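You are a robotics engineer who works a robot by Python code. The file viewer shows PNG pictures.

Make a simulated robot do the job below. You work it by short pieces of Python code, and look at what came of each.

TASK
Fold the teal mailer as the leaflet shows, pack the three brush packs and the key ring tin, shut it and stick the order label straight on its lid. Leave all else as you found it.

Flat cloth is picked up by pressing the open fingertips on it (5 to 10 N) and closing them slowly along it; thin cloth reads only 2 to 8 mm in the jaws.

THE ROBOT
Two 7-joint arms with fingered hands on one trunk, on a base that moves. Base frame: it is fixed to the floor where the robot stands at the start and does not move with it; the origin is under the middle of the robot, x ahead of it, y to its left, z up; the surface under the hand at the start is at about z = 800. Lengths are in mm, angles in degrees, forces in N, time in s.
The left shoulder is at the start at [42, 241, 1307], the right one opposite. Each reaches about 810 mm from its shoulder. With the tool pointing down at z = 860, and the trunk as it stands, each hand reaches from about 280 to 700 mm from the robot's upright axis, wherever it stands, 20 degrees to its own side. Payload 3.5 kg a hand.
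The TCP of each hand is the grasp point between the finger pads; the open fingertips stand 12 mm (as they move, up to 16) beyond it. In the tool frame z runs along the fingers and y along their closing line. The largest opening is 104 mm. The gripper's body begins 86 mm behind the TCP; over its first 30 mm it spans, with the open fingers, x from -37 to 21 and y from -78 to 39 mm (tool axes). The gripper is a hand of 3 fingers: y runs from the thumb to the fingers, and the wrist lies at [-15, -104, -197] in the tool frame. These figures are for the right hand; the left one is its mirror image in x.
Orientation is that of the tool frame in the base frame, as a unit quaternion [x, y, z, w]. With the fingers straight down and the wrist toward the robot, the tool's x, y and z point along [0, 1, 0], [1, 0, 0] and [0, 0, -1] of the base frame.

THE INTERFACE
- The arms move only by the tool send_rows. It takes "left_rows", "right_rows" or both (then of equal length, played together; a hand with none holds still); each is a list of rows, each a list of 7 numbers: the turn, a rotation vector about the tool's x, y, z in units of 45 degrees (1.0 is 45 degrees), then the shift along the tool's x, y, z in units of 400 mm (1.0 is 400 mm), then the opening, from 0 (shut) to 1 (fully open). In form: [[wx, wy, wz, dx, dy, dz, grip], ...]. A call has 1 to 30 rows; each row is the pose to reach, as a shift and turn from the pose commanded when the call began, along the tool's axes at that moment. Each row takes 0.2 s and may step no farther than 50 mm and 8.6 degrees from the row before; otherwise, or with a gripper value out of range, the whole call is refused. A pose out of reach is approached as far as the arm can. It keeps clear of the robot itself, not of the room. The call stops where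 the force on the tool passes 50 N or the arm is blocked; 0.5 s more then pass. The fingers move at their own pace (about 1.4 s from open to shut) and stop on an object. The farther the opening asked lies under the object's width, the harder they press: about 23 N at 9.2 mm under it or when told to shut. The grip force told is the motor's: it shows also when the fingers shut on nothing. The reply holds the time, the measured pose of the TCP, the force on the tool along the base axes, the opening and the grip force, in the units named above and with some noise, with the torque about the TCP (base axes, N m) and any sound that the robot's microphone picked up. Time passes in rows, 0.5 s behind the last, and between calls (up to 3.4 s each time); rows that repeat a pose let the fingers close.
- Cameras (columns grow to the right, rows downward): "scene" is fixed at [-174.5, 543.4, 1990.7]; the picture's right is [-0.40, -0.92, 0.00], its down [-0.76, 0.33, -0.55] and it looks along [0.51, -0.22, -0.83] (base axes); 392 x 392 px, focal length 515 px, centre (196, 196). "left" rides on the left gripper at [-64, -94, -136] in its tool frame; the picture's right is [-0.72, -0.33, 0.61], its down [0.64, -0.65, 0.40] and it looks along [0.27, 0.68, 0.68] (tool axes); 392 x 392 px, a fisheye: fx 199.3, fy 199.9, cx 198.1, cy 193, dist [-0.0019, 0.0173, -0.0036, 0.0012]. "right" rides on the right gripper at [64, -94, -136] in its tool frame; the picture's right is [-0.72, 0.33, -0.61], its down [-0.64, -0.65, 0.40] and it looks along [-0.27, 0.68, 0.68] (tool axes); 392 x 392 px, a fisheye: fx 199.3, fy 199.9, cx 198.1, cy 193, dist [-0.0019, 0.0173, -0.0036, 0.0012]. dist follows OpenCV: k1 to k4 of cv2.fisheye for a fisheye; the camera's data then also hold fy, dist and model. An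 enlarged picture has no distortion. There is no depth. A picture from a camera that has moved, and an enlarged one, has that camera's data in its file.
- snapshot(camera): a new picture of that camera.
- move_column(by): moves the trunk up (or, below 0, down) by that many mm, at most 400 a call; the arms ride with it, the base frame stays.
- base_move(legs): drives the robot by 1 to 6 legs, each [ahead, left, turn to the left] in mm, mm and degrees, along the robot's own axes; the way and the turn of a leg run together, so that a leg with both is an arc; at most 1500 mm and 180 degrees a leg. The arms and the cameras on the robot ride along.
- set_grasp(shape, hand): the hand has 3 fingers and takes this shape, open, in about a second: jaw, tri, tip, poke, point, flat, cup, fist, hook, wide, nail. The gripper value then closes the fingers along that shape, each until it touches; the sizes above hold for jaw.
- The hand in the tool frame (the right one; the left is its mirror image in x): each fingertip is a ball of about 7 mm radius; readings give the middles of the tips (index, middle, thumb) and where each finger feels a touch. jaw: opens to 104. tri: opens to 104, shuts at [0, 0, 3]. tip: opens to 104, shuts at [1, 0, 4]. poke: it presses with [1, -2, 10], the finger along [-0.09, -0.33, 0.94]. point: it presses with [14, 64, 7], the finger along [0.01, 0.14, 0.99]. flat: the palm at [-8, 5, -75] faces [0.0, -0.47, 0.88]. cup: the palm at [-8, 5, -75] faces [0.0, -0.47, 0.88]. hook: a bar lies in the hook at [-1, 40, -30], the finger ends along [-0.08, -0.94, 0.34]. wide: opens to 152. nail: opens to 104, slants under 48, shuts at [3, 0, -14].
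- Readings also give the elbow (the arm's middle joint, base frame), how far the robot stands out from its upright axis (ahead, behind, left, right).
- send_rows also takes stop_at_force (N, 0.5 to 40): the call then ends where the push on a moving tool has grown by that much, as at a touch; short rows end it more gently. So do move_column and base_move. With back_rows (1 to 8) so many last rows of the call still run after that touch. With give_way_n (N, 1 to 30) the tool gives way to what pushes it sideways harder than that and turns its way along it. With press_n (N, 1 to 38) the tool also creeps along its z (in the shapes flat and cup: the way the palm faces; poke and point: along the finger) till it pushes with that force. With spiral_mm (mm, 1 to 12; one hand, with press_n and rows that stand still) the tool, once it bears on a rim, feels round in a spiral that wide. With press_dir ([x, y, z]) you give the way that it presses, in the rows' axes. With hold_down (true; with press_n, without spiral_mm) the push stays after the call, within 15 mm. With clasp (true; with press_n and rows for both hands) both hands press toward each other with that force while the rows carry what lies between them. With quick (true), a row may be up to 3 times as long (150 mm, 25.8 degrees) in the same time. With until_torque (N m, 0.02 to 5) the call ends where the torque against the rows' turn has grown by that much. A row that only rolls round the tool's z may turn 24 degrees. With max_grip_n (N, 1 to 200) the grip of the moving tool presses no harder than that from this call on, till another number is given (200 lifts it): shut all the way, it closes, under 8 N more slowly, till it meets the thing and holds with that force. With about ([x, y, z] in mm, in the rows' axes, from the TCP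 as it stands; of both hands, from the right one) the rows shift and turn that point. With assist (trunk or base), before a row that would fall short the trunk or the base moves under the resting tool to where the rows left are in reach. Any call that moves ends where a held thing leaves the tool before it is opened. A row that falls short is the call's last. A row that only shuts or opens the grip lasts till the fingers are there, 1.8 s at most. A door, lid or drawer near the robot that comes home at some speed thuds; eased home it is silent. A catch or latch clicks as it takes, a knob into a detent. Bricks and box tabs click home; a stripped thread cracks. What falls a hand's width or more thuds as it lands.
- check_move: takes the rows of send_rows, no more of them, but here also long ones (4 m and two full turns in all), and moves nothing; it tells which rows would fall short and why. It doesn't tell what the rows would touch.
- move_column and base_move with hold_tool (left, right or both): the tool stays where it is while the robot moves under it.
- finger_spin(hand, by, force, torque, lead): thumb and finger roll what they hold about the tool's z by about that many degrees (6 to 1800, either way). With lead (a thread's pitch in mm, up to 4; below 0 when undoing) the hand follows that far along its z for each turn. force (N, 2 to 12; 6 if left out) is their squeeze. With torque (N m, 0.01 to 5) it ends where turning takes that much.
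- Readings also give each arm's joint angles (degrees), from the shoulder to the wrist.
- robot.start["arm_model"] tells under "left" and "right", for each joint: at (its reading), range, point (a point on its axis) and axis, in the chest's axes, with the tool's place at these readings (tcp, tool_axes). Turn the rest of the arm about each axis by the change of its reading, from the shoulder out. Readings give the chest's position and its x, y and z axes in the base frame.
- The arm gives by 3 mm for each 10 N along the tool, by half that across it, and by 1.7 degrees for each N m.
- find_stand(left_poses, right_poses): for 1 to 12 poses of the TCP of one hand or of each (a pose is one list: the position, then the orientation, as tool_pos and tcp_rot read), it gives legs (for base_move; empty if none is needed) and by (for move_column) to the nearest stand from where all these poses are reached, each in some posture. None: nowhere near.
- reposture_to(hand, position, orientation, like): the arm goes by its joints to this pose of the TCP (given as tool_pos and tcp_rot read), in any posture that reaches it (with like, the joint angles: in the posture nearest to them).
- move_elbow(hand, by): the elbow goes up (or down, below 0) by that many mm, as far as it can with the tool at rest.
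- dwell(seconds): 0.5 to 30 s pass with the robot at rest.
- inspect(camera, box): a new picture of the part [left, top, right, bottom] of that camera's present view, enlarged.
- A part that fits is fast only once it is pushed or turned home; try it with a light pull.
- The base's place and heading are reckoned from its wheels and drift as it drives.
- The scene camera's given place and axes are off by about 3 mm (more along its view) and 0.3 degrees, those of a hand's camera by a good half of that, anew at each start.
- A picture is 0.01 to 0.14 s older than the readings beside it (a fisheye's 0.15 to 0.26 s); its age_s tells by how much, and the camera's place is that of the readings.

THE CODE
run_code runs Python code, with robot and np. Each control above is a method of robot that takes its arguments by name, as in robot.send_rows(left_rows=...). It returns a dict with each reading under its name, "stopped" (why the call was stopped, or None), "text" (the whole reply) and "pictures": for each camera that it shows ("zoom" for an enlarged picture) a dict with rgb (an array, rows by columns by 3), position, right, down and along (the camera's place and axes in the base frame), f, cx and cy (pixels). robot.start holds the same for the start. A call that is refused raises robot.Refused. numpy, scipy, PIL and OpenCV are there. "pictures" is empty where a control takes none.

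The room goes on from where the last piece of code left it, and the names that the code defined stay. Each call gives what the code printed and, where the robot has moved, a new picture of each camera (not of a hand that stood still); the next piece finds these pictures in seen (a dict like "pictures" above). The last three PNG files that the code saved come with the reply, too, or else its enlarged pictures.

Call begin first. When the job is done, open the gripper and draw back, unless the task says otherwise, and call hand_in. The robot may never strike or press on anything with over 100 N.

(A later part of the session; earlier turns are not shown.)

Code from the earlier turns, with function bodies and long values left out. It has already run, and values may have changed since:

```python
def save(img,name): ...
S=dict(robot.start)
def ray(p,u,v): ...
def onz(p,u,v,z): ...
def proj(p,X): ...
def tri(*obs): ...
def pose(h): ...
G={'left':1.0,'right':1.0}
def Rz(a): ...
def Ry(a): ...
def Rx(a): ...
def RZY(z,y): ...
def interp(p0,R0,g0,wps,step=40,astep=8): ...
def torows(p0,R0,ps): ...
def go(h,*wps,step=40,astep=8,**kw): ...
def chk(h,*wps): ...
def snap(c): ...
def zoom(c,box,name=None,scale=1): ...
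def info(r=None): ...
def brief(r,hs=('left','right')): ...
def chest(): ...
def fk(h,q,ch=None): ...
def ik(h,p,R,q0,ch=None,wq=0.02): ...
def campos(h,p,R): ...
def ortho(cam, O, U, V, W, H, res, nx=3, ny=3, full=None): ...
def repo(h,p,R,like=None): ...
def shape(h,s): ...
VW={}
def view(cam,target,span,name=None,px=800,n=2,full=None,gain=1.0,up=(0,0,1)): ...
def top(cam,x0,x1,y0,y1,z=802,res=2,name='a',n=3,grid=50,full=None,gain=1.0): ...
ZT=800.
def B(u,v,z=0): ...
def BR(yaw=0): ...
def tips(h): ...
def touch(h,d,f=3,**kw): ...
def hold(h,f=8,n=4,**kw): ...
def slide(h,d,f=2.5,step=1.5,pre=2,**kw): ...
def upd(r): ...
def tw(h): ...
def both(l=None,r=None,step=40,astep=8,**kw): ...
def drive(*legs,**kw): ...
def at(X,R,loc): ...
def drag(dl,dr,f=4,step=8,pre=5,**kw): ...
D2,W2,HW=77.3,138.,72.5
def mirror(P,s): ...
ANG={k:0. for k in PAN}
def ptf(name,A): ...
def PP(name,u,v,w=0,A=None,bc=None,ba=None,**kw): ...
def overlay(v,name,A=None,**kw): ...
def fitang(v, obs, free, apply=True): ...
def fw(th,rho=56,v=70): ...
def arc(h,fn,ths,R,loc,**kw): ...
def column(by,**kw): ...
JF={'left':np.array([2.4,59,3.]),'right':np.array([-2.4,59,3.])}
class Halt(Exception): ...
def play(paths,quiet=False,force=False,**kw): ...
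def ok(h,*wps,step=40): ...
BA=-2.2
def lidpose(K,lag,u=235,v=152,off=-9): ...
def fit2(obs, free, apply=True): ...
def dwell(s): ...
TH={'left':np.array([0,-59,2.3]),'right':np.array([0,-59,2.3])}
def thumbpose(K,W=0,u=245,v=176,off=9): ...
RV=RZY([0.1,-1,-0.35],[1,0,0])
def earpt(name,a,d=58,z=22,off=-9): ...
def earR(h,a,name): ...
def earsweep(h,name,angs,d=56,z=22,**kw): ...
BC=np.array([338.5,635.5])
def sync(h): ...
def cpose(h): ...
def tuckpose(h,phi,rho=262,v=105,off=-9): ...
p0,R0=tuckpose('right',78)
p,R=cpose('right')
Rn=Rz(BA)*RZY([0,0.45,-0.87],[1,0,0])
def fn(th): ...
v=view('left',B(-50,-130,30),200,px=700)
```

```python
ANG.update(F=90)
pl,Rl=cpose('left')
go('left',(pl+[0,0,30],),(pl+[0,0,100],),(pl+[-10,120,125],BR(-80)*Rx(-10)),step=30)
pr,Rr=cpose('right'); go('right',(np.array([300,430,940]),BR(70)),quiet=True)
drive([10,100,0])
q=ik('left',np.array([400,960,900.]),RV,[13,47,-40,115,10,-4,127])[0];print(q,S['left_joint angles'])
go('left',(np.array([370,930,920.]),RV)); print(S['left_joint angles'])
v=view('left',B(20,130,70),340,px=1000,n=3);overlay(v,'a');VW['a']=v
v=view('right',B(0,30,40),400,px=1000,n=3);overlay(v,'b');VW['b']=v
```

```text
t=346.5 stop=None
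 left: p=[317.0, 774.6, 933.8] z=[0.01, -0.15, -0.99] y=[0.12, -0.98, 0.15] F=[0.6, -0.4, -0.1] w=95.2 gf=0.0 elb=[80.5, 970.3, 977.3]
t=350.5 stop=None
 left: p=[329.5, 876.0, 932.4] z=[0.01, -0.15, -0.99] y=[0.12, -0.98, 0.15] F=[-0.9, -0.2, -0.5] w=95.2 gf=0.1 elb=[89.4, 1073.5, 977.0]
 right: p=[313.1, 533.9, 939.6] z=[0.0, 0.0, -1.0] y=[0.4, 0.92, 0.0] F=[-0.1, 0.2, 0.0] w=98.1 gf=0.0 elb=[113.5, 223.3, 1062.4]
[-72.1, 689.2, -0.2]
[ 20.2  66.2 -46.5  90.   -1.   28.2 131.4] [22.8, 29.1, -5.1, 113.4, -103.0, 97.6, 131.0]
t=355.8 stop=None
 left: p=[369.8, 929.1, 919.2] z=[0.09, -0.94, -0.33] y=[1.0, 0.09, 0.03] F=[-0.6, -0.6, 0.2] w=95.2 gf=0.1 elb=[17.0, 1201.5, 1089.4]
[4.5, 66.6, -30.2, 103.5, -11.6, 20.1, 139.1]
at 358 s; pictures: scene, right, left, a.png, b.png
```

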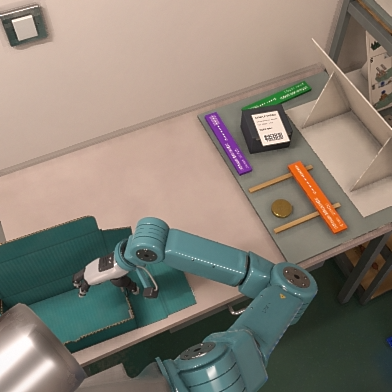

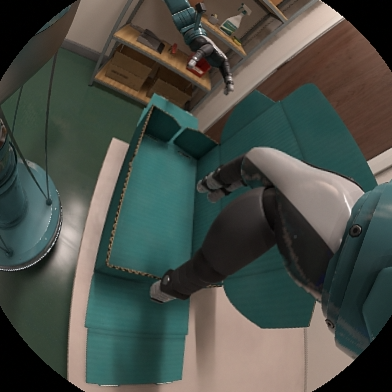

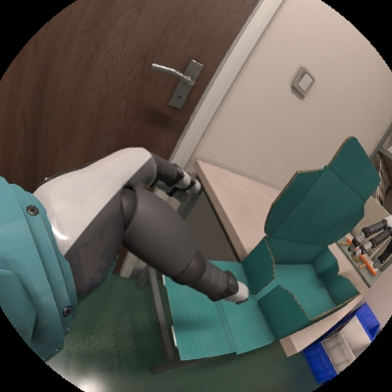

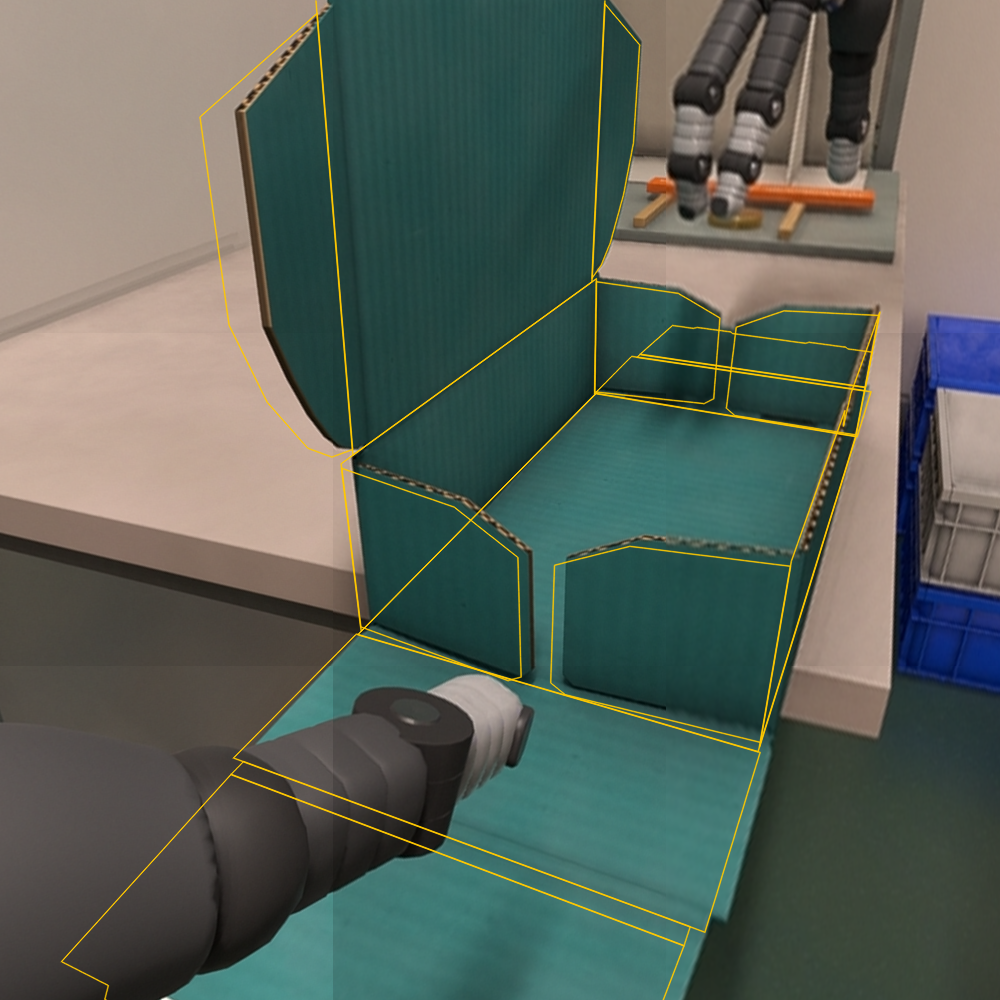

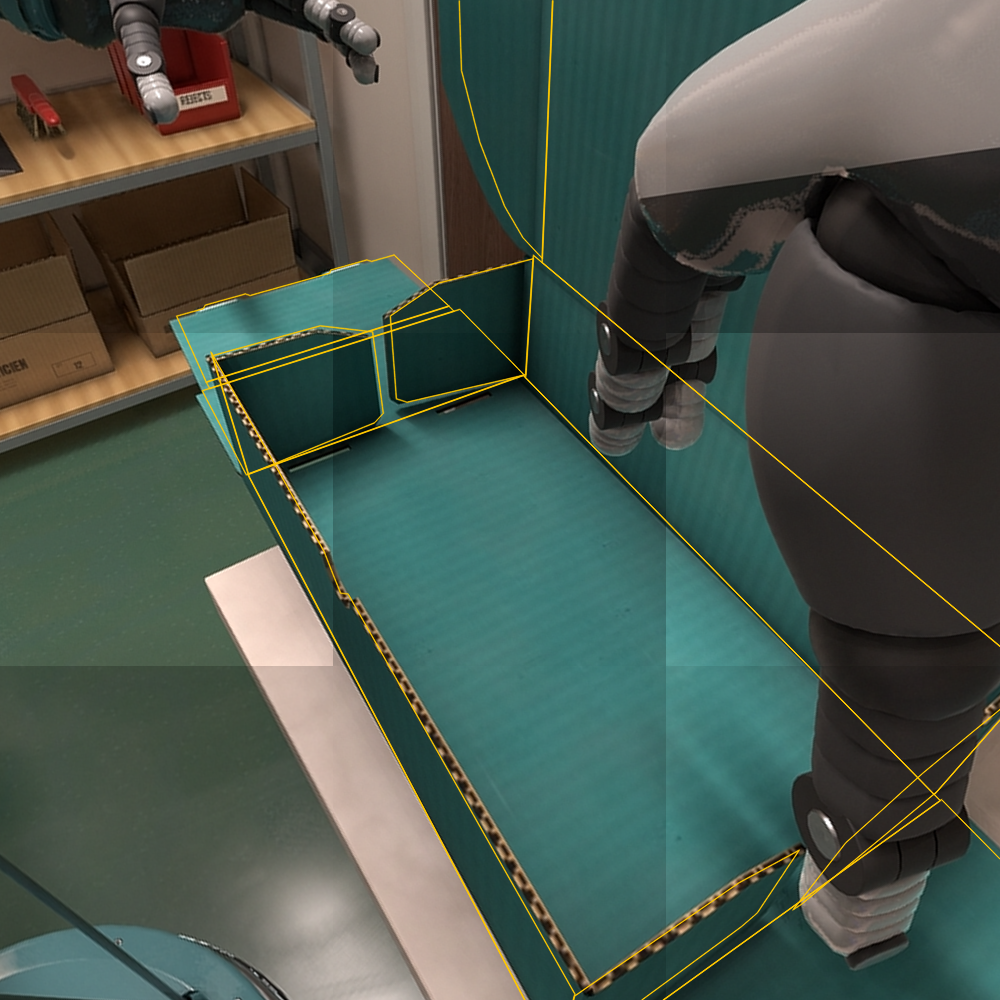

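```python
fit2({'a':[('Ol',-78,212.5,727,920),('K',149.8,135.5,355,455),('Kel',132,208.5,529,550),('Kel',83,208.5,534,668),('Fel',-132,208.5,566,558),('Fel',-83,208.5,563,680),('F',-149.8,135.5,797,551),('F',-149.8,-135.5,878,305),
('Wl',271,191.7,243,110),('Wl',218,191.7,270,327),('Wl',292.5,127.7,329,5),('Wr',271,-191.7,641,41),('K',149.8,-135.5,597,277)],
'b':[('base',24.5,132.3,437,412),('base',56.5,132.3,490,395),('base',-24.5,132.3,349,449),('F',-149.8,-135.5,588,990),('F',-149.8,135.5,212,356),('Ol',-78,212.5,197,394)]},['x','y','a','K','L','F','Kel','Fel','Wl'])
def toB(X):
    a=np.radians(BA);d=np.array(X,float)-[BC[0],BC[1],ZT];return np.array([d[0]*np.cos(a)+d[1]*np.sin(a),-d[0]*np.sin(a)+d[1]*np.cos(a),d[2]])
print(toB(PP('Wl',218,191.7)),toB(PP('Wl',190,178)))
R=BR(85)
go('right',(B(-12,-40,130),R),(B(-12,-40,18),R),step=30)
hold('right',18,n=8); print([toB(t) for t in tips('right')],S['right_joint angles'])
```

```text
{'x': 338.9, 'y': 634.2, 'a': -2.4, 'K': 87.6, 'L': 2.7, 'F': 91.8, 'Kel': 82.6, 'Fel': 87.5, 'Wl': 12.4} res [0.5 1.7 0.5 0.5 1.  0.9 0.4 0.4 0.5 1.5 0.8 0.3 1.5 1.2 0.4 1.1 0.4 0.6 0.5] cam [ 0.1 -0.1  0.1  0.2  1.4 -1.4 -0.1  0.  -0.  -0.2 -1.4  0.8]
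[ 66.4 190.2 142.1] [ 69.5 176.8 114.1]
t=362.4 stop=None
 right: p=[323.2, 593.1, 819.7] z=[-0.0, 0.0, -1.0] y=[0.13, 0.99, -0.0] F=[0.3, 0.6, -0.2] w=98.1 gf=0.0 elb=[129.0, 287.0, 1011.4]
t=364.5 stop=None
 right: p=[325.0, 593.4, 814.0] z=[0.01, 0.03, -1.0] y=[0.13, 0.99, 0.03] F=[-1.3, -5.3, 18.5] w=94.7 gf=0.1 elb=[125.9, 288.8, 1006.6]
[array([-13.2,  17.4,  12.9]), array([ 3.8, 16. , 13. ]), array([-16.7, -99.6,  10.4])] [35.2, 36.6, -51.3, 104.0, 67.9, -62.0, -39.4]
at 365 s; pictures: scene, right
```

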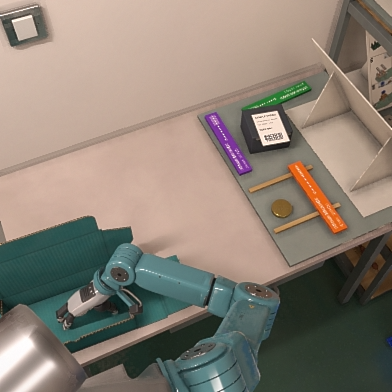

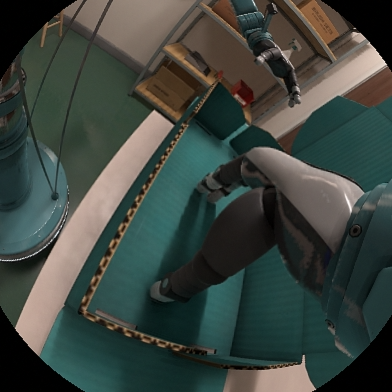

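```python
Rw=Rz(BA)*RZY([0.1,-1,0],[1,0,0])
def wp(u): return at(B(u-9,182,150),Rw,TH['left'])
go('left',(wp(55)+[0,50,0],Rw),(wp(58),Rw),step=30)
go('left',(wp(84),),(wp(84),),(wp(84),),step=2)
v=view('left',B(70,160,130),240,px=700);overlay(v,'a');VW['a']=v
go('left',(wp(60),),step=3,quiet=True);go('left',(wp(58)+[0,50,0],),(np.array([370,930,920.]),RV),quiet=True)
v=view('left',B(20,130,90),340,px=1000,n=3);overlay(v,'b');VW['b']=v
```

```text
t=369.1 stop=None
 left: p=[455.0, 820.1, 951.6] z=[0.05, -1.0, -0.0] y=[1.0, 0.05, -0.0] F=[0.2, 0.5, 0.6] w=95.2 gf=0.1 elb=[95.6, 1126.4, 1015.1]
t=372.3 stop=None
 left: p=[480.3, 817.7, 950.1] z=[0.05, -1.0, -0.0] y=[1.0, 0.05, -0.0] F=[0.7, 1.3, 0.2] w=95.2 gf=0.0 elb=[120.9, 1113.2, 1018.4]
at 377 s; pictures: scene, a.png, b.png
```

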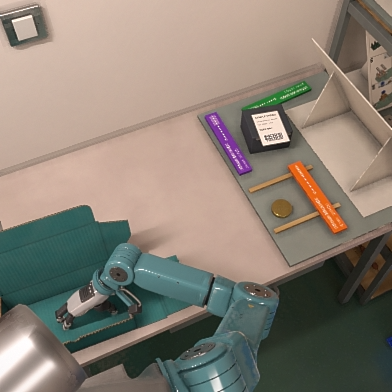

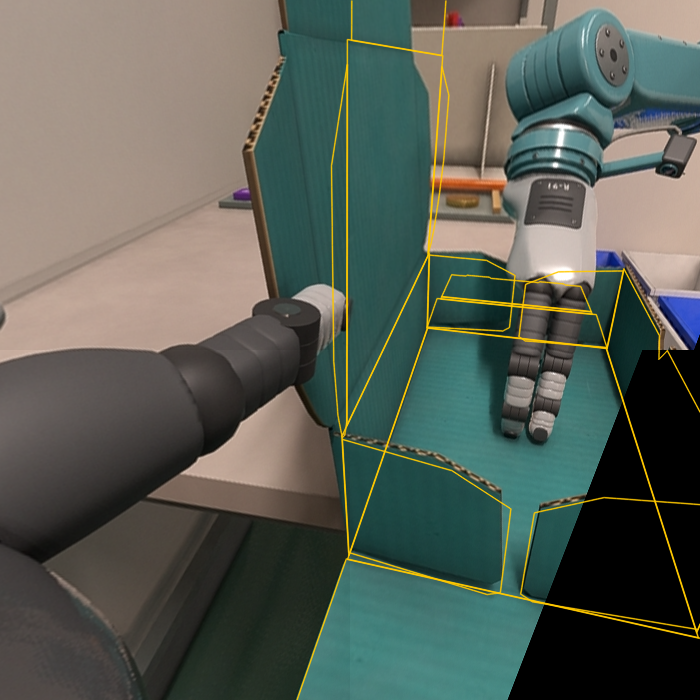

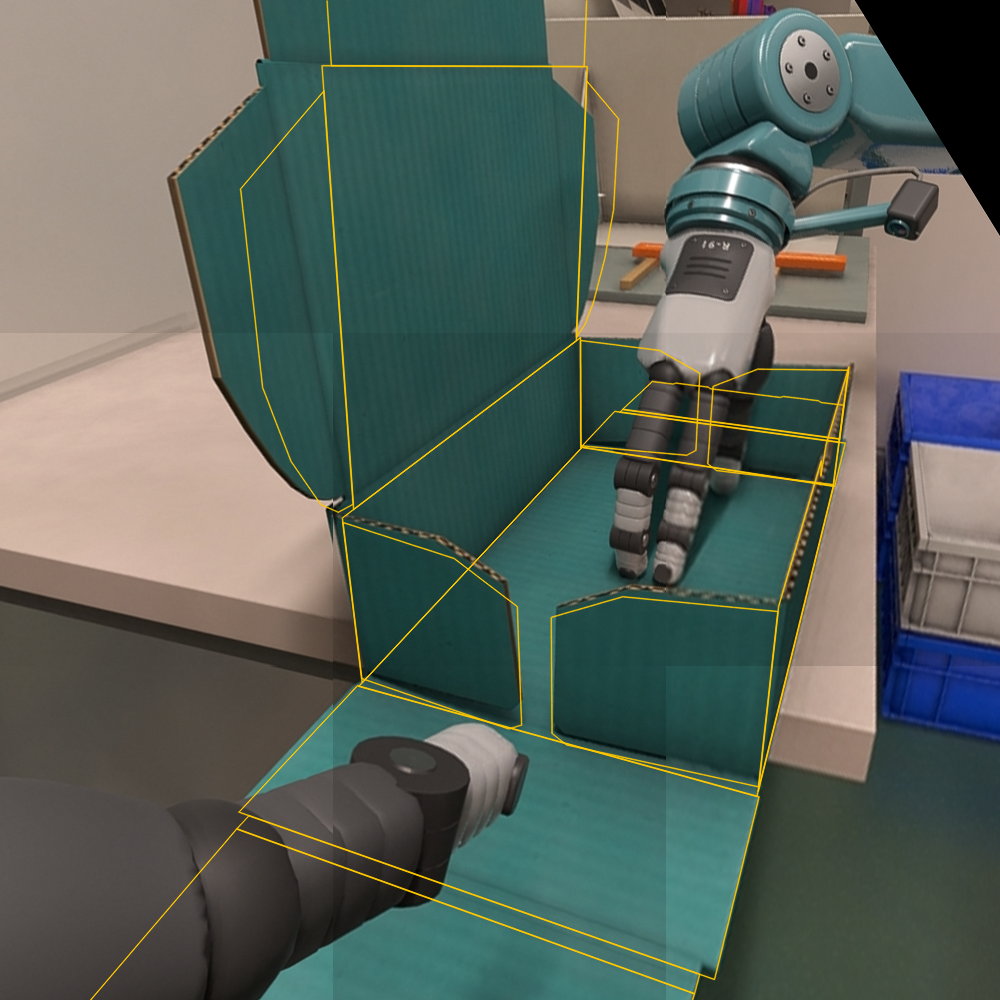

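```python
ANG.update(K=83.5,L=-1,F=90.5,Wl=11)
FT={'left':np.array([10.7,106,-20.]),'right':np.array([-10.7,106,-20.])}
def sidept(sd,O,beta,d=48,u=0,off=-9):
    s=1 if sd=='l' else -1
    return PP('I'+sd,u,s*(218.8+d),off,**{'O'+sd:O,'S'+sd:beta/2,'I'+sd:beta/2})
Rs=BR(-72)*Rx(-20)
go('left',(at(B(0,345,90),Rs,FT['left']),Rs),quiet=True); shape('left','flat')
print(ok('left',(at(B(0,335,-28),Rs,FT['left']),Rs),(at(B(0,267,-28),Rs,FT['left']),Rs)))
go('left',(at(B(0,335,-28),Rs,FT['left']),Rs),(at(B(0,267,-28),Rs,FT['left']),Rs),step=25); print([toB(t) for t in tips('left')],S['left_joint angles'])
go('left',*[(at(sidept('l',O,b),Rs,FT['left']),Rs) for O,b in((-5,0),(0,0),(7,5),(14,10),(22,15),(30,20),(38,20),(45,20),(45,20))],step=20); print(tw('left'))
v=view('right',B(0,200,50),300,px=700);overlay(v,'a',dict(ANG,Ol=45,Sl=10,Il=10));VW['a']=v
v=view('left',B(0,200,50),300,px=700);overlay(v,'b',dict(ANG,Ol=45,Sl=10,Il=10));VW['b']=v
```

```text
left flat [[-11.2, 94.2, -22.4], [11.4, 102.9, -16.6], [-46.7, 53.1, -45.3]] 0.1
ok
t=385.4 stop=None
 left: p=[315.9, 987.3, 717.9] z=[0.09, -0.32, -0.94] y=[0.25, -0.91, 0.34] F=[0.5, -1.3, 0.1] w=0.1 gf=0.0 elb=[58.9, 1153.4, 1027.9]
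[array([-23.6, 270.2, -27.4]), array([  1.9, 266.9, -29. ]), array([-63.9, 303.6, -18.6])] [18.6, 50.9, -39.8, 68.6, -53.7, 56.3, 71.7]
t=388.5 stop=None
 left: p=[312.4, 942.5, 844.5] z=[0.09, -0.33, -0.94] y=[0.25, -0.91, 0.34] F=[-0.7, 1.2, -0.7] w=0.1 gf=0.1 elb=[38.3, 1198.0, 1096.3]
[None, [345.8, 848.3, 897.4], None]
at 390 s; pictures: scene, left, a.png, b.png
```

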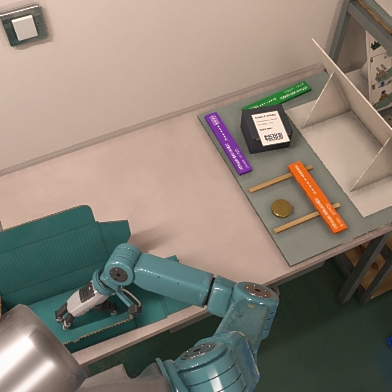

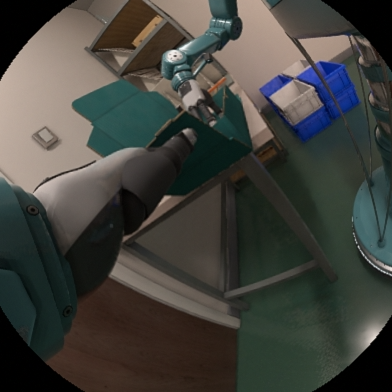

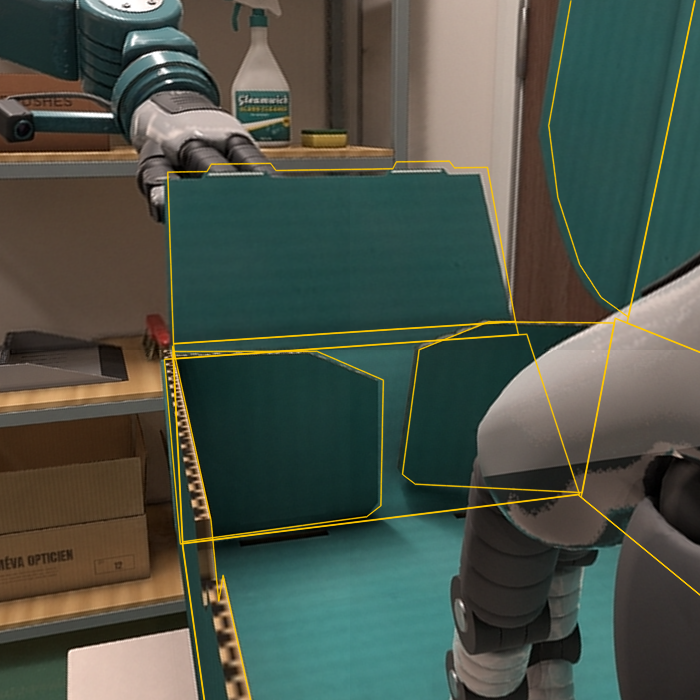

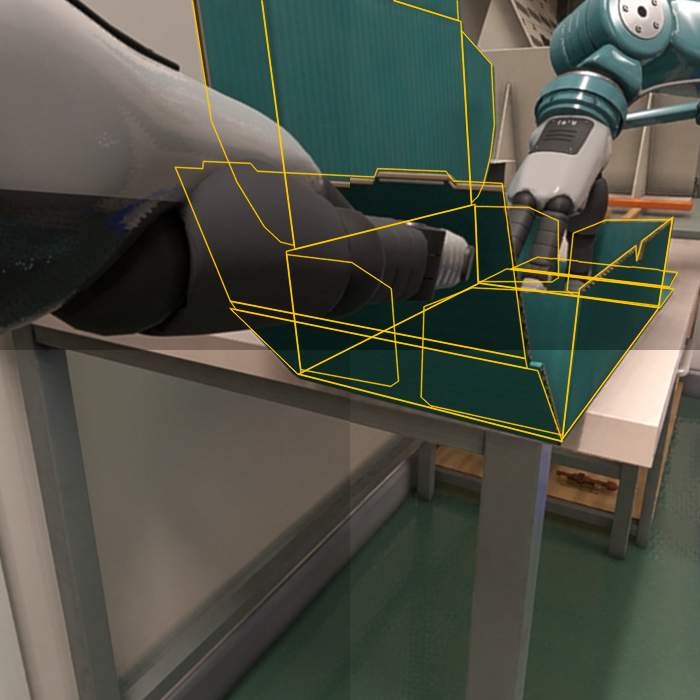

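```python
def sideR(h,tilt): return BR(-76 if h=='left' else 76)*Rx(-tilt)
def flatpath(h,L,d=48):
    return [(at(sidept(h[0],O,b,d),sideR(h,t),FT[h]),sideR(h,t)) for O,b,t in L]
go('left',*flatpath('left',[(54,15,20),(62,15,20),(70,15,18),(78,15,16),(85,15,14),(90,18,12),(90,25,12),(90,25,12)]),step=20); print(tw('left'))
v=view('right',B(0,130,70),280,px=700);overlay(v,'a',dict(ANG,Ol=90,Sl=12,Il=12));VW['a']=v
go('left',*flatpath('left',[(90,35,10),(90,45,8),(90,55,6),(90,65,5),(90,75,5),(90,85,5),(90,85,5),(90,85,5)]),step=20); print(tw('left'))
v=view('right',B(0,130,70),280,px=800);overlay(v,'b',dict(ANG,Ol=90,Sl=42,Il=43));VW['b']=v
v=view('left',B(-30,130,50),220,px=700);overlay(v,'c',dict(ANG,Ol=90,Sl=42,Il=43));VW['c']=v
```

```text
t=393.8 stop=None
 left: p=[314.0, 852.8, 888.4] z=[0.05, -0.21, -0.98] y=[0.2, -0.96, 0.22] F=[-0.2, 1.4, 0.2] w=0.1 gf=0.1 elb=[89.1, 1181.6, 1086.2]
[None, [343.1, 747.2, 935.6], None]
t=396.6 stop=None
 left: p=[310.7, 820.7, 866.8] z=[0.02, -0.09, -1.0] y=[0.2, -0.97, 0.09] F=[0.4, 0.6, 1.4] w=0.1 gf=0.0 elb=[117.6, 1153.5, 1064.6]
[None, [342.2, 717.6, 891.9], None]
at 398 s; pictures: scene, left, a.png, b.png, c.png
```

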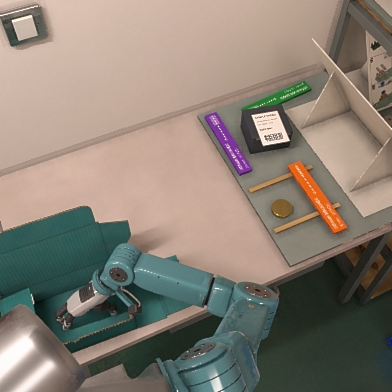

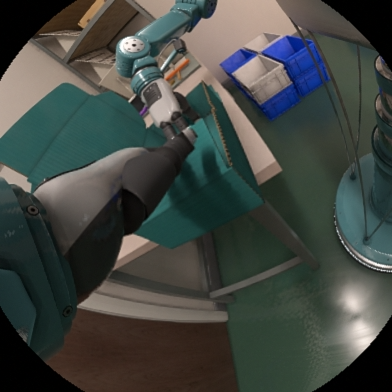

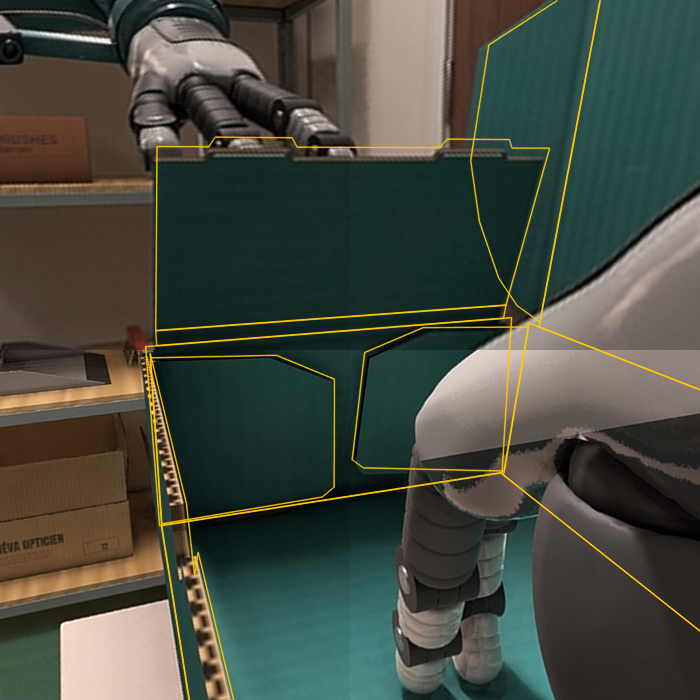

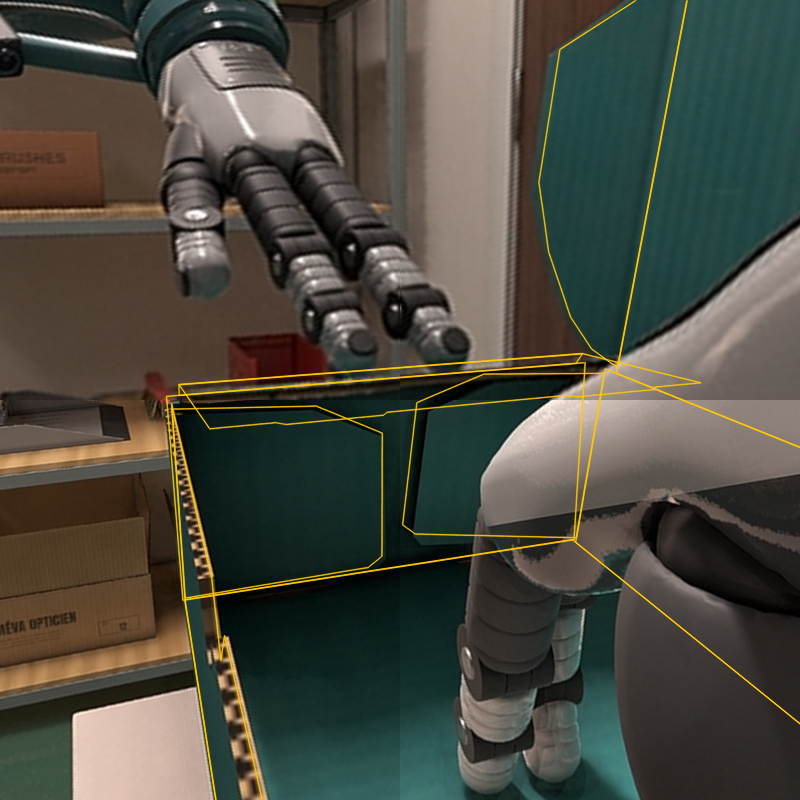

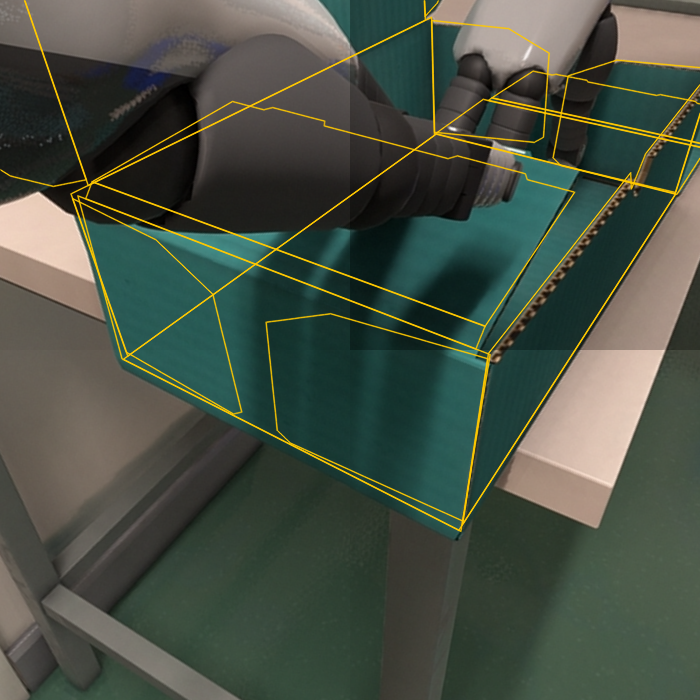

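```python
go('left',*flatpath('left',[(90,95,2),(90,105,-2),(90,115,-7),(90,125,-12),(90,125,-12),(90,125,-12)],d=50),step=20); print(tw('left'),[toB(t) for t in tips('left')])
v=view('right',B(0,130,60),260,px=800);overlay(v,'b',dict(ANG,Ol=90,Sl=62,Il=63));VW['b']=v
v=view('left',B(-30,130,50),220,px=700);overlay(v,'c',dict(ANG,Ol=90,Sl=62,Il=63));VW['c']=v
```

```text
t=400.9 stop=None
 left: p=[310.6, 823.8, 862.0] z=[-0.03, 0.19, -0.98] y=[0.2, -0.96, -0.2] F=[1.1, -0.6, 2.4] w=96.1 gf=0.0 elb=[160.8, 1123.4, 1058.2]
[None, [343.8, 722.6, 855.7], None] [array([-23.9,  89.4,  68.2]), array([ 1.5, 87. , 60.1]), array([-59.1, 115.4,  96.7])]
at 402 s; pictures: scene, left, b.png, c.png
```

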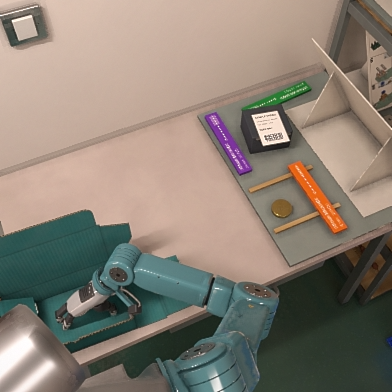

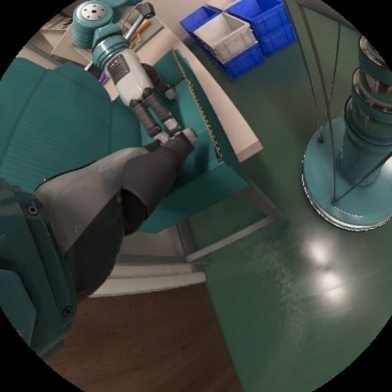

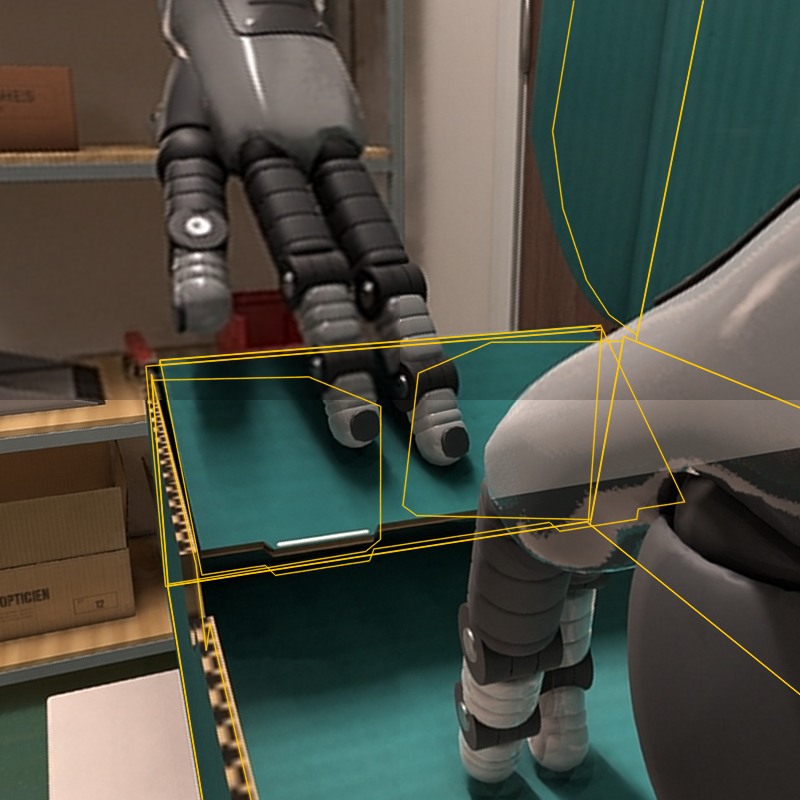

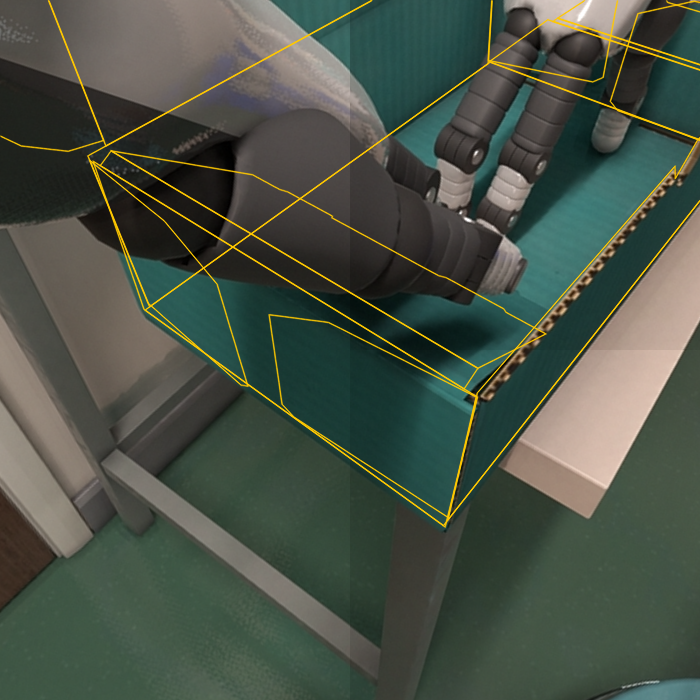

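```python
dwell(6)
go('left',*flatpath('left',[(90,115,-7),(90,105,-2),(90,95,2),(88,85,5),(85,75,5),(80,65,5),(75,55,6),(70,45,8),(62,35,10),(55,25,12)],d=50),step=20); print(tw('left'))
p,R=cpose('left'); go('left',(p+[0,50,30],),quiet=True); shape('left','jaw')
v=view('right',B(0,160,60),300,px=800);overlay(v,'b',dict(ANG,Ol=70,Sl=30,Il=30));VW['b']=v
v=view('left',B(-10,150,50),260,px=800);overlay(v,'c',dict(ANG,Ol=70,Sl=30,Il=30));VW['c']=v
```

```text
t=412.9 stop=None
 left: p=[316.6, 930.8, 875.2] z=[0.04, -0.21, -0.98] y=[0.2, -0.96, 0.21] F=[0.4, 0.0, 0.4] w=96.1 gf=0.1 elb=[67.3, 1203.2, 1113.6]
[]
left jaw [[-5.7, 60.3, 1.6], [11.2, 63.9, 3.4], [-10.5, -51.8, 3.8]] 99.9
at 416 s; pictures: scene, left, b.png, c.png
```

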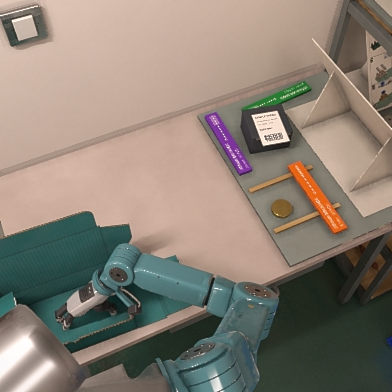

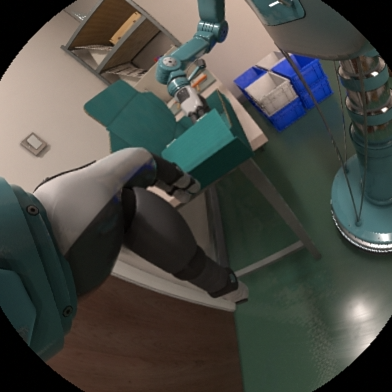

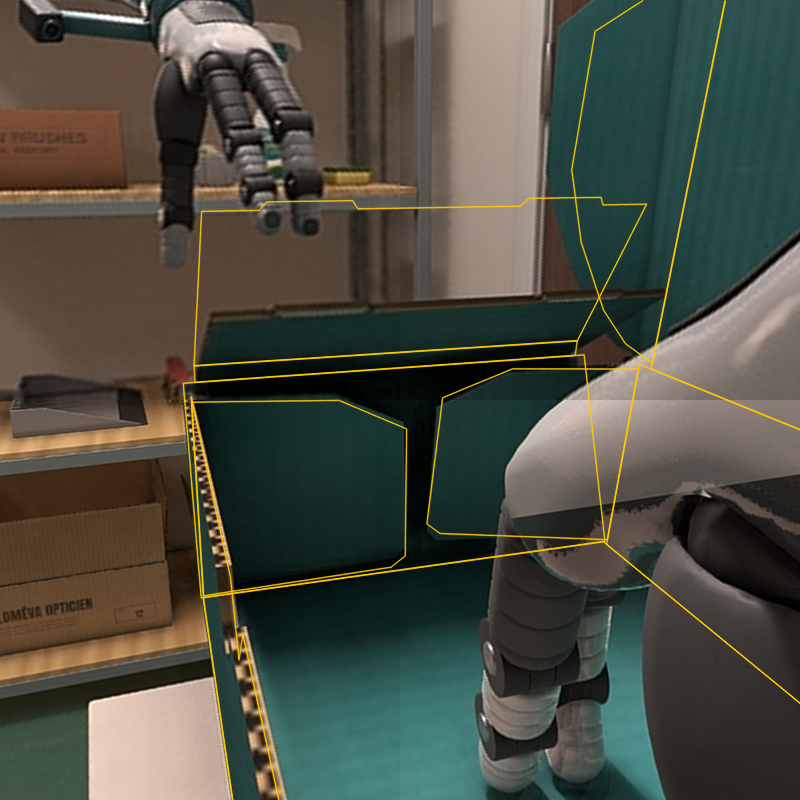

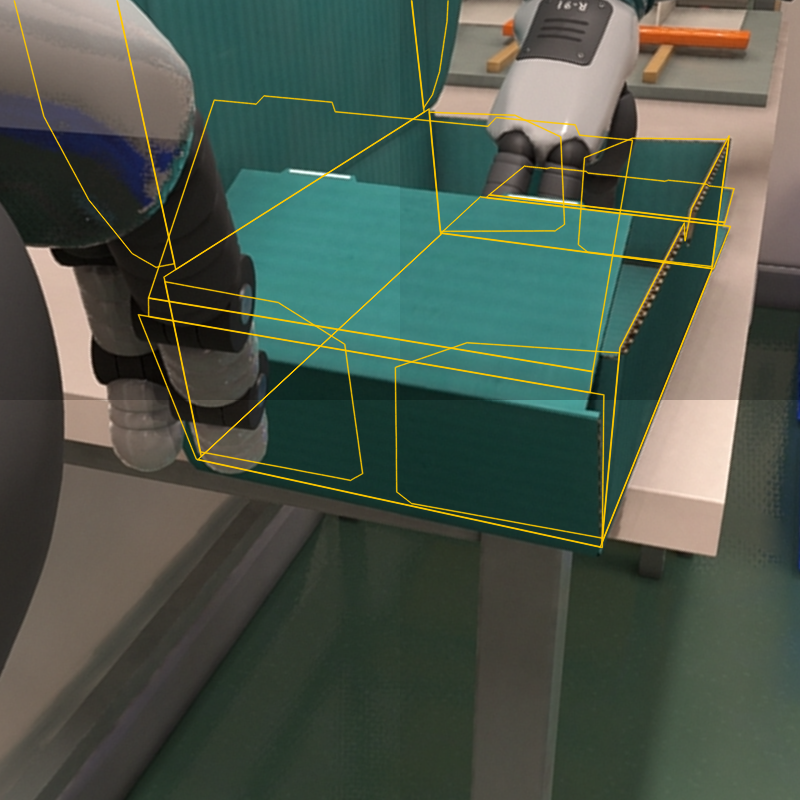

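```python
def jawpose(h,T,Fg):
    y=Fg-T; dist=np.linalg.norm(y); y/=dist
    eu=Rz(BA).apply([1,0,0]); x=eu if h=='left' else -eu
    z=np.cross(x,y); R=RZY(z,y)
    return (T+Fg)/2-4*z, R, float(np.clip((dist-15)/103,0,1))
def rollpose(h,O,beta,rho=38,d=50,Of=None,pre=0,u=0):
    sd=h[0];s=1 if sd=='l' else -1
    T=PP('O'+sd,u,s*(138+rho),-9+pre,**{'O'+sd:O})
    return jawpose(h,T,sidept(sd,O if Of is None else Of,beta,d,u=u,off=-8.5))
for a in((52,78,38,50,62),(65,90),(90,92),(90,120),(90,150,32,53),(90,178,26,54)):
    p,R,g=rollpose('left',*a); q,e,ea=ik('left',p,R,S['left_joint angles']); print(a,toB(p),R.apply([0,0,100]),round(g,2),q,round(e,1))
p,R,g=rollpose('left',52,75,38,50,62)
go('left',(p-R.apply([0,0,50]),R,g),(p,R,g),step=20); print([toB(t) for t in tips('left')],tw('left'))
v=view('left',B(-10,150,50),220,px=700);overlay(v,'c',dict(ANG,Ol=65,Sl=46,Il=46));VW['c']=v
v=view('right',B(0,160,60),300,px=700);overlay(v,'b',dict(ANG,Ol=65,Sl=46,Il=46));VW['b']=v
```

```text
(52, 78, 38, 50, 62) [  0.  157.5  70.3] [ -4.  -94.5 -32.4] 0.74 [ 30.4  23.  -32.5  50.5 -36.   91.9  64.6] 0.0
(65, 90) [  0.  147.5  69.8] [ -3.8 -89.  -45.5] 0.64 [ 29.1  27.6 -35.4  62.2 -39.3  81.5  69.1] 0.0
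(90, 92) [  0.  117.5  66.5] [ -2.5 -59.8 -80.1] 0.63 [ 37.9  38.6 -52.4  87.2 -56.3  55.   91.9] 0.0
(90, 120) [  0.  117.3  54.3] [ -1.4 -33.4 -94.2] 0.49 [ 44.   38.6 -57.4  94.8 -79.8  53.9 115.4] 0.0
(90, 150, 32, 53) [  0.  122.7  38.7] [ -0.2  -5.1 -99.9] 0.33 [ 49.   34.7 -61.7  97.7 -99.8  62.  133.9] 0.0
(90, 178, 26, 54) [ -0.  133.4  28.9] [  0.8  19.3 -98.1] 0.11 [  52.7   30.   -65.4   97.5 -111.8   72.4  144. ] 0.0
t=420.7 stop=None
 left: p=[344.5, 793.0, 872.1] z=[-0.04, -0.95, -0.3] y=[-0.02, -0.3, 0.96] F=[0.3, 0.0, 0.1] w=80.4 gf=0.0 elb=[133.8, 1037.4, 975.5]
[array([ -7.3, 141. , 114.2]), array([  9.9, 141.6, 115.4]), array([ -1.5, 170.1,  26.6])] []
at 422 s; pictures: scene, left, c.png, b.png
```

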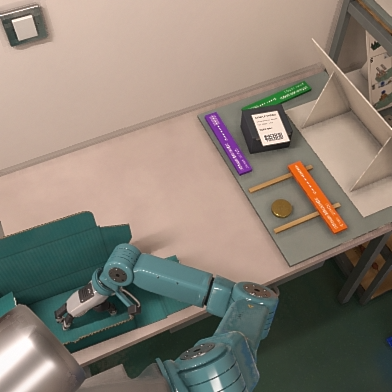

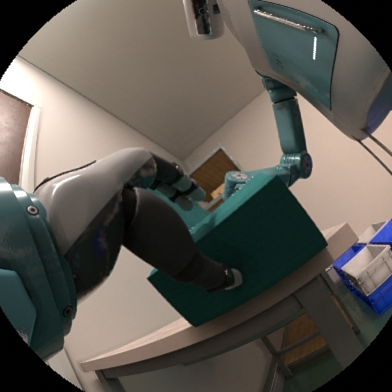

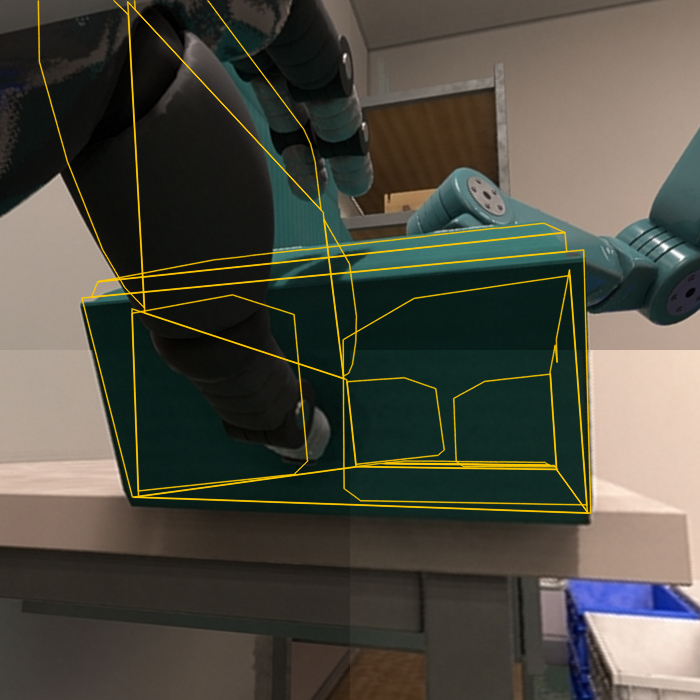

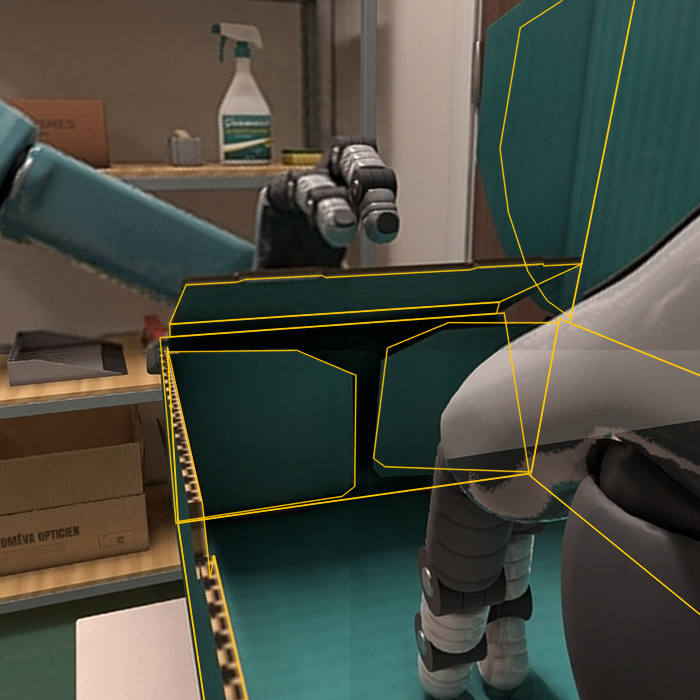

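```python
L=[(58,82,38,50,64),(65,86),(72,88),(79,90),(85,92),(90,94),(90,94)]
go('left',*[rollpose('left',*a) for a in L],step=20); print([toB(t) for t in tips('left')],[None if t is None else toB(t) for t in tw('left')])
v=view('right',B(0,130,60),260,px=600);overlay(v,'a',dict(ANG,Ol=90,Sl=47,Il=47));VW['a']=v
L=[(90,104),(90,113,37),(90,122,36,51),(90,131,35,52),(90,140,33,53),(90,149,31,54),(90,149,31,54)]
go('left',*[rollpose('left',*a,pre=1.5) for a in L],step=20); print([toB(t) for t in tips('left')],[None if t is None else toB(t) for t in tw('left')])
v=view('right',B(0,130,40),220,px=800);overlay(v,'b',dict(ANG,Ol=90,Sl=75,Il=75));VW['b']=v
v=view('left',B(-30,130,50),220,px=700);overlay(v,'c',dict(ANG,Ol=90,Sl=75,Il=75));VW['c']=v
```

```text
t=425.9 stop=None
 left: p=[343.9, 751.1, 866.3] z=[-0.03, -0.58, -0.81] y=[-0.04, -0.81, 0.58] F=[0.0, 0.6, 0.6] w=66.1 gf=0.1 elb=[141.8, 1099.2, 1026.0]
[array([-6. , 82.9, 85.6]), array([10.8, 82.9, 85.4]), array([ -0.2, 148.3,  40.5])] [None, None, array([  0.4, 141.1,  40.4])]
t=428.4 stop=None
 left: p=[344.3, 753.9, 839.7] z=[-0.0, -0.07, -1.0] y=[-0.04, -1.0, 0.07] F=[0.7, -0.2, 0.9] w=39.4 gf=5.8 elb=[197.7, 1094.0, 1070.8]
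[array([-6.4, 93.3, 37.4]), array([11.1, 92.4, 38.2]), array([ -0.3, 145.2,  35.5])] [array([-5.5, 97.6, 34.2]), array([11.4, 97.3, 34.4]), array([  0.4, 137.8,  35. ])]
at 429 s; pictures: scene, left, a.png, b.png, c.png
```

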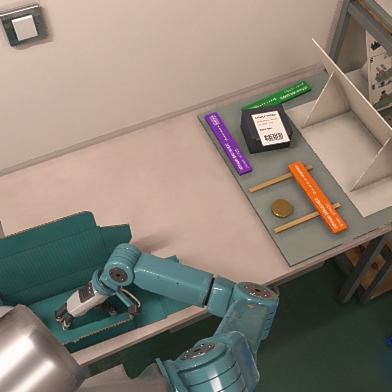

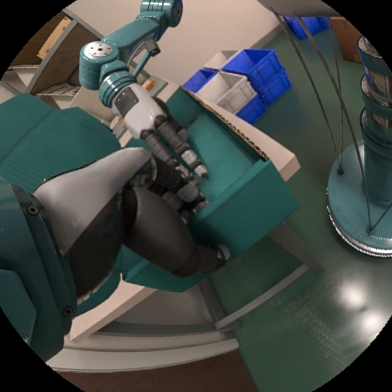

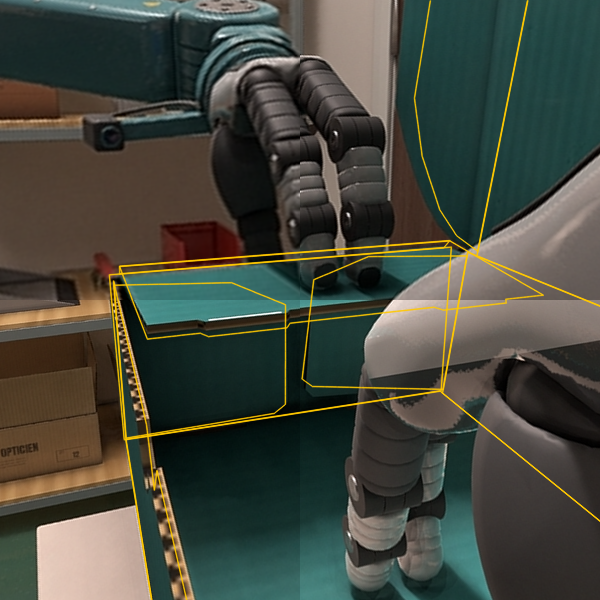

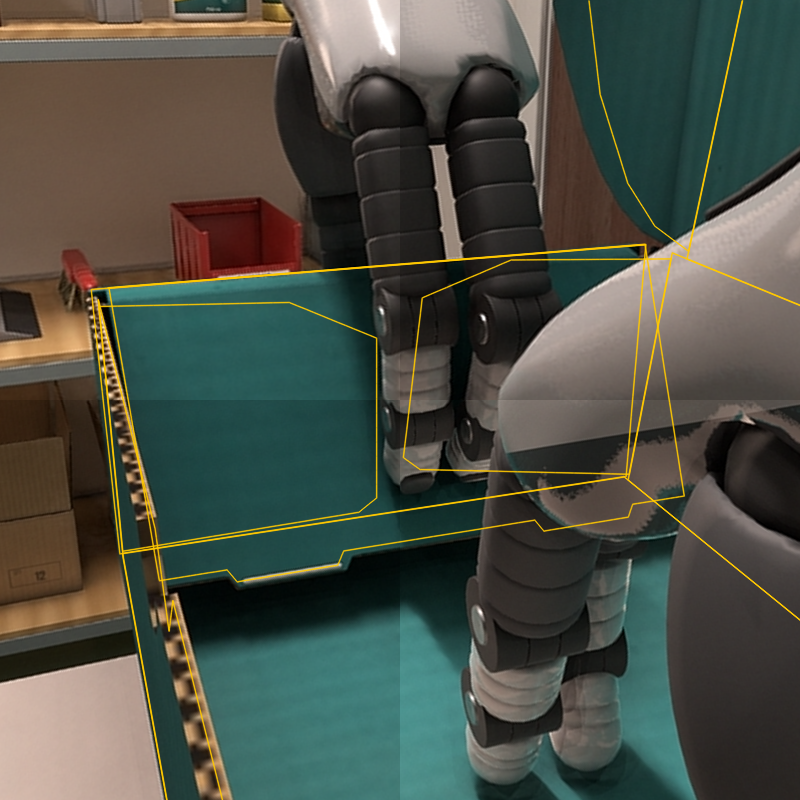

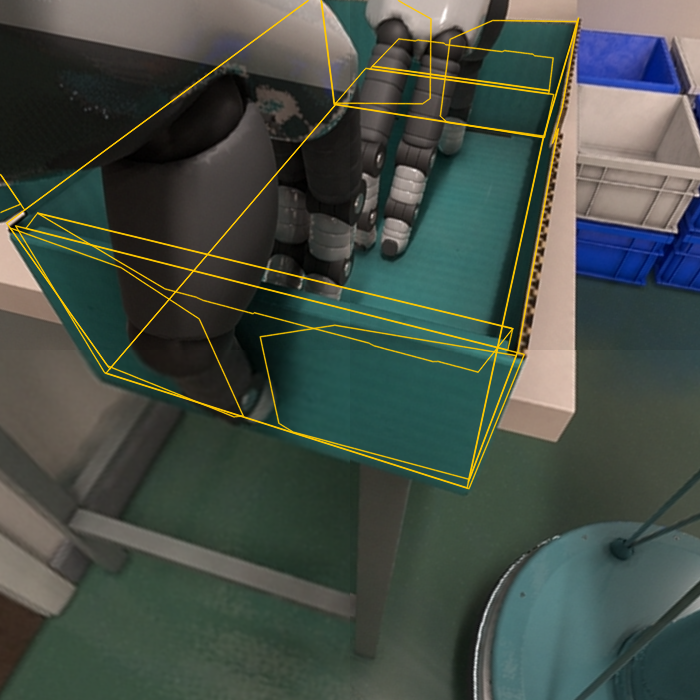

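```python
L=[(90,156,29,54),(90,162,27,54),(90,168,25,54),(90,168,25,54)]
go('left',*[rollpose('left',*a,pre=2.5) for a in L],step=20); print([toB(t) for t in tips('left')],[None if t is None else toB(t) for t in tw('left')])
v=view('right',B(-30,130,15),120,px=600);overlay(v,'a',dict(ANG,Ol=90,Sl=84,Il=84));VW['a']=v
L=[(90,174,24,54),(90,180,23,54),(90,180,23,54)]
go('left',*[rollpose('left',*a,pre=2.5) for a in L],step=20); print(G,[toB(t) for t in tips('left')],[None if t is None else toB(t) for t in tw('left')])
view('right',B(-30,130,15),120,'b',px=800)
v=view('left',B(-30,130,50),220,px=700);overlay(v,'c',dict(ANG,Ol=90,Sl=90,Il=90));VW['c']=v
```

```text
t=432.8 stop=None
 left: p=[345.1, 761.4, 834.7] z=[0.01, 0.02, -1.0] y=[-0.04, -1.0, -0.02] F=[0.5, 3.9, 10.1] w=25.0 gf=19.3 elb=[206.4, 1089.7, 1077.3]
[array([ -3.6, 111.6,  32.4]), array([ 11.7, 110.9,  32.3]), array([ -0. , 144.7,  33.2])] [array([ -4.1, 115.3,  30.3]), array([ 12.3, 114.2,  28.8]), array([  0.2, 139.5,  33.2])]
t=434.2 stop=None
 left: p=[345.1, 761.2, 834.8] z=[0.01, 0.1, -1.0] y=[-0.04, -0.99, -0.1] F=[0.5, -2.9, 13.5] w=24.5 gf=23.4 elb=[213.6, 1078.7, 1078.0]
{'left': 0.0625845804534009, 'right': 1.0} [array([ -5.2, 111.1,  31.5]), array([ 11.7, 110.9,  31.2]), array([  0.9, 145.4,  34. ])] [array([ -4.8, 115.4,  30.1]), array([ 13.7, 114.3,  25.5]), array([  1.1, 140.1,  34.2])]
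at 435 s; pictures: scene, left, a.png, b.png, c.png
```

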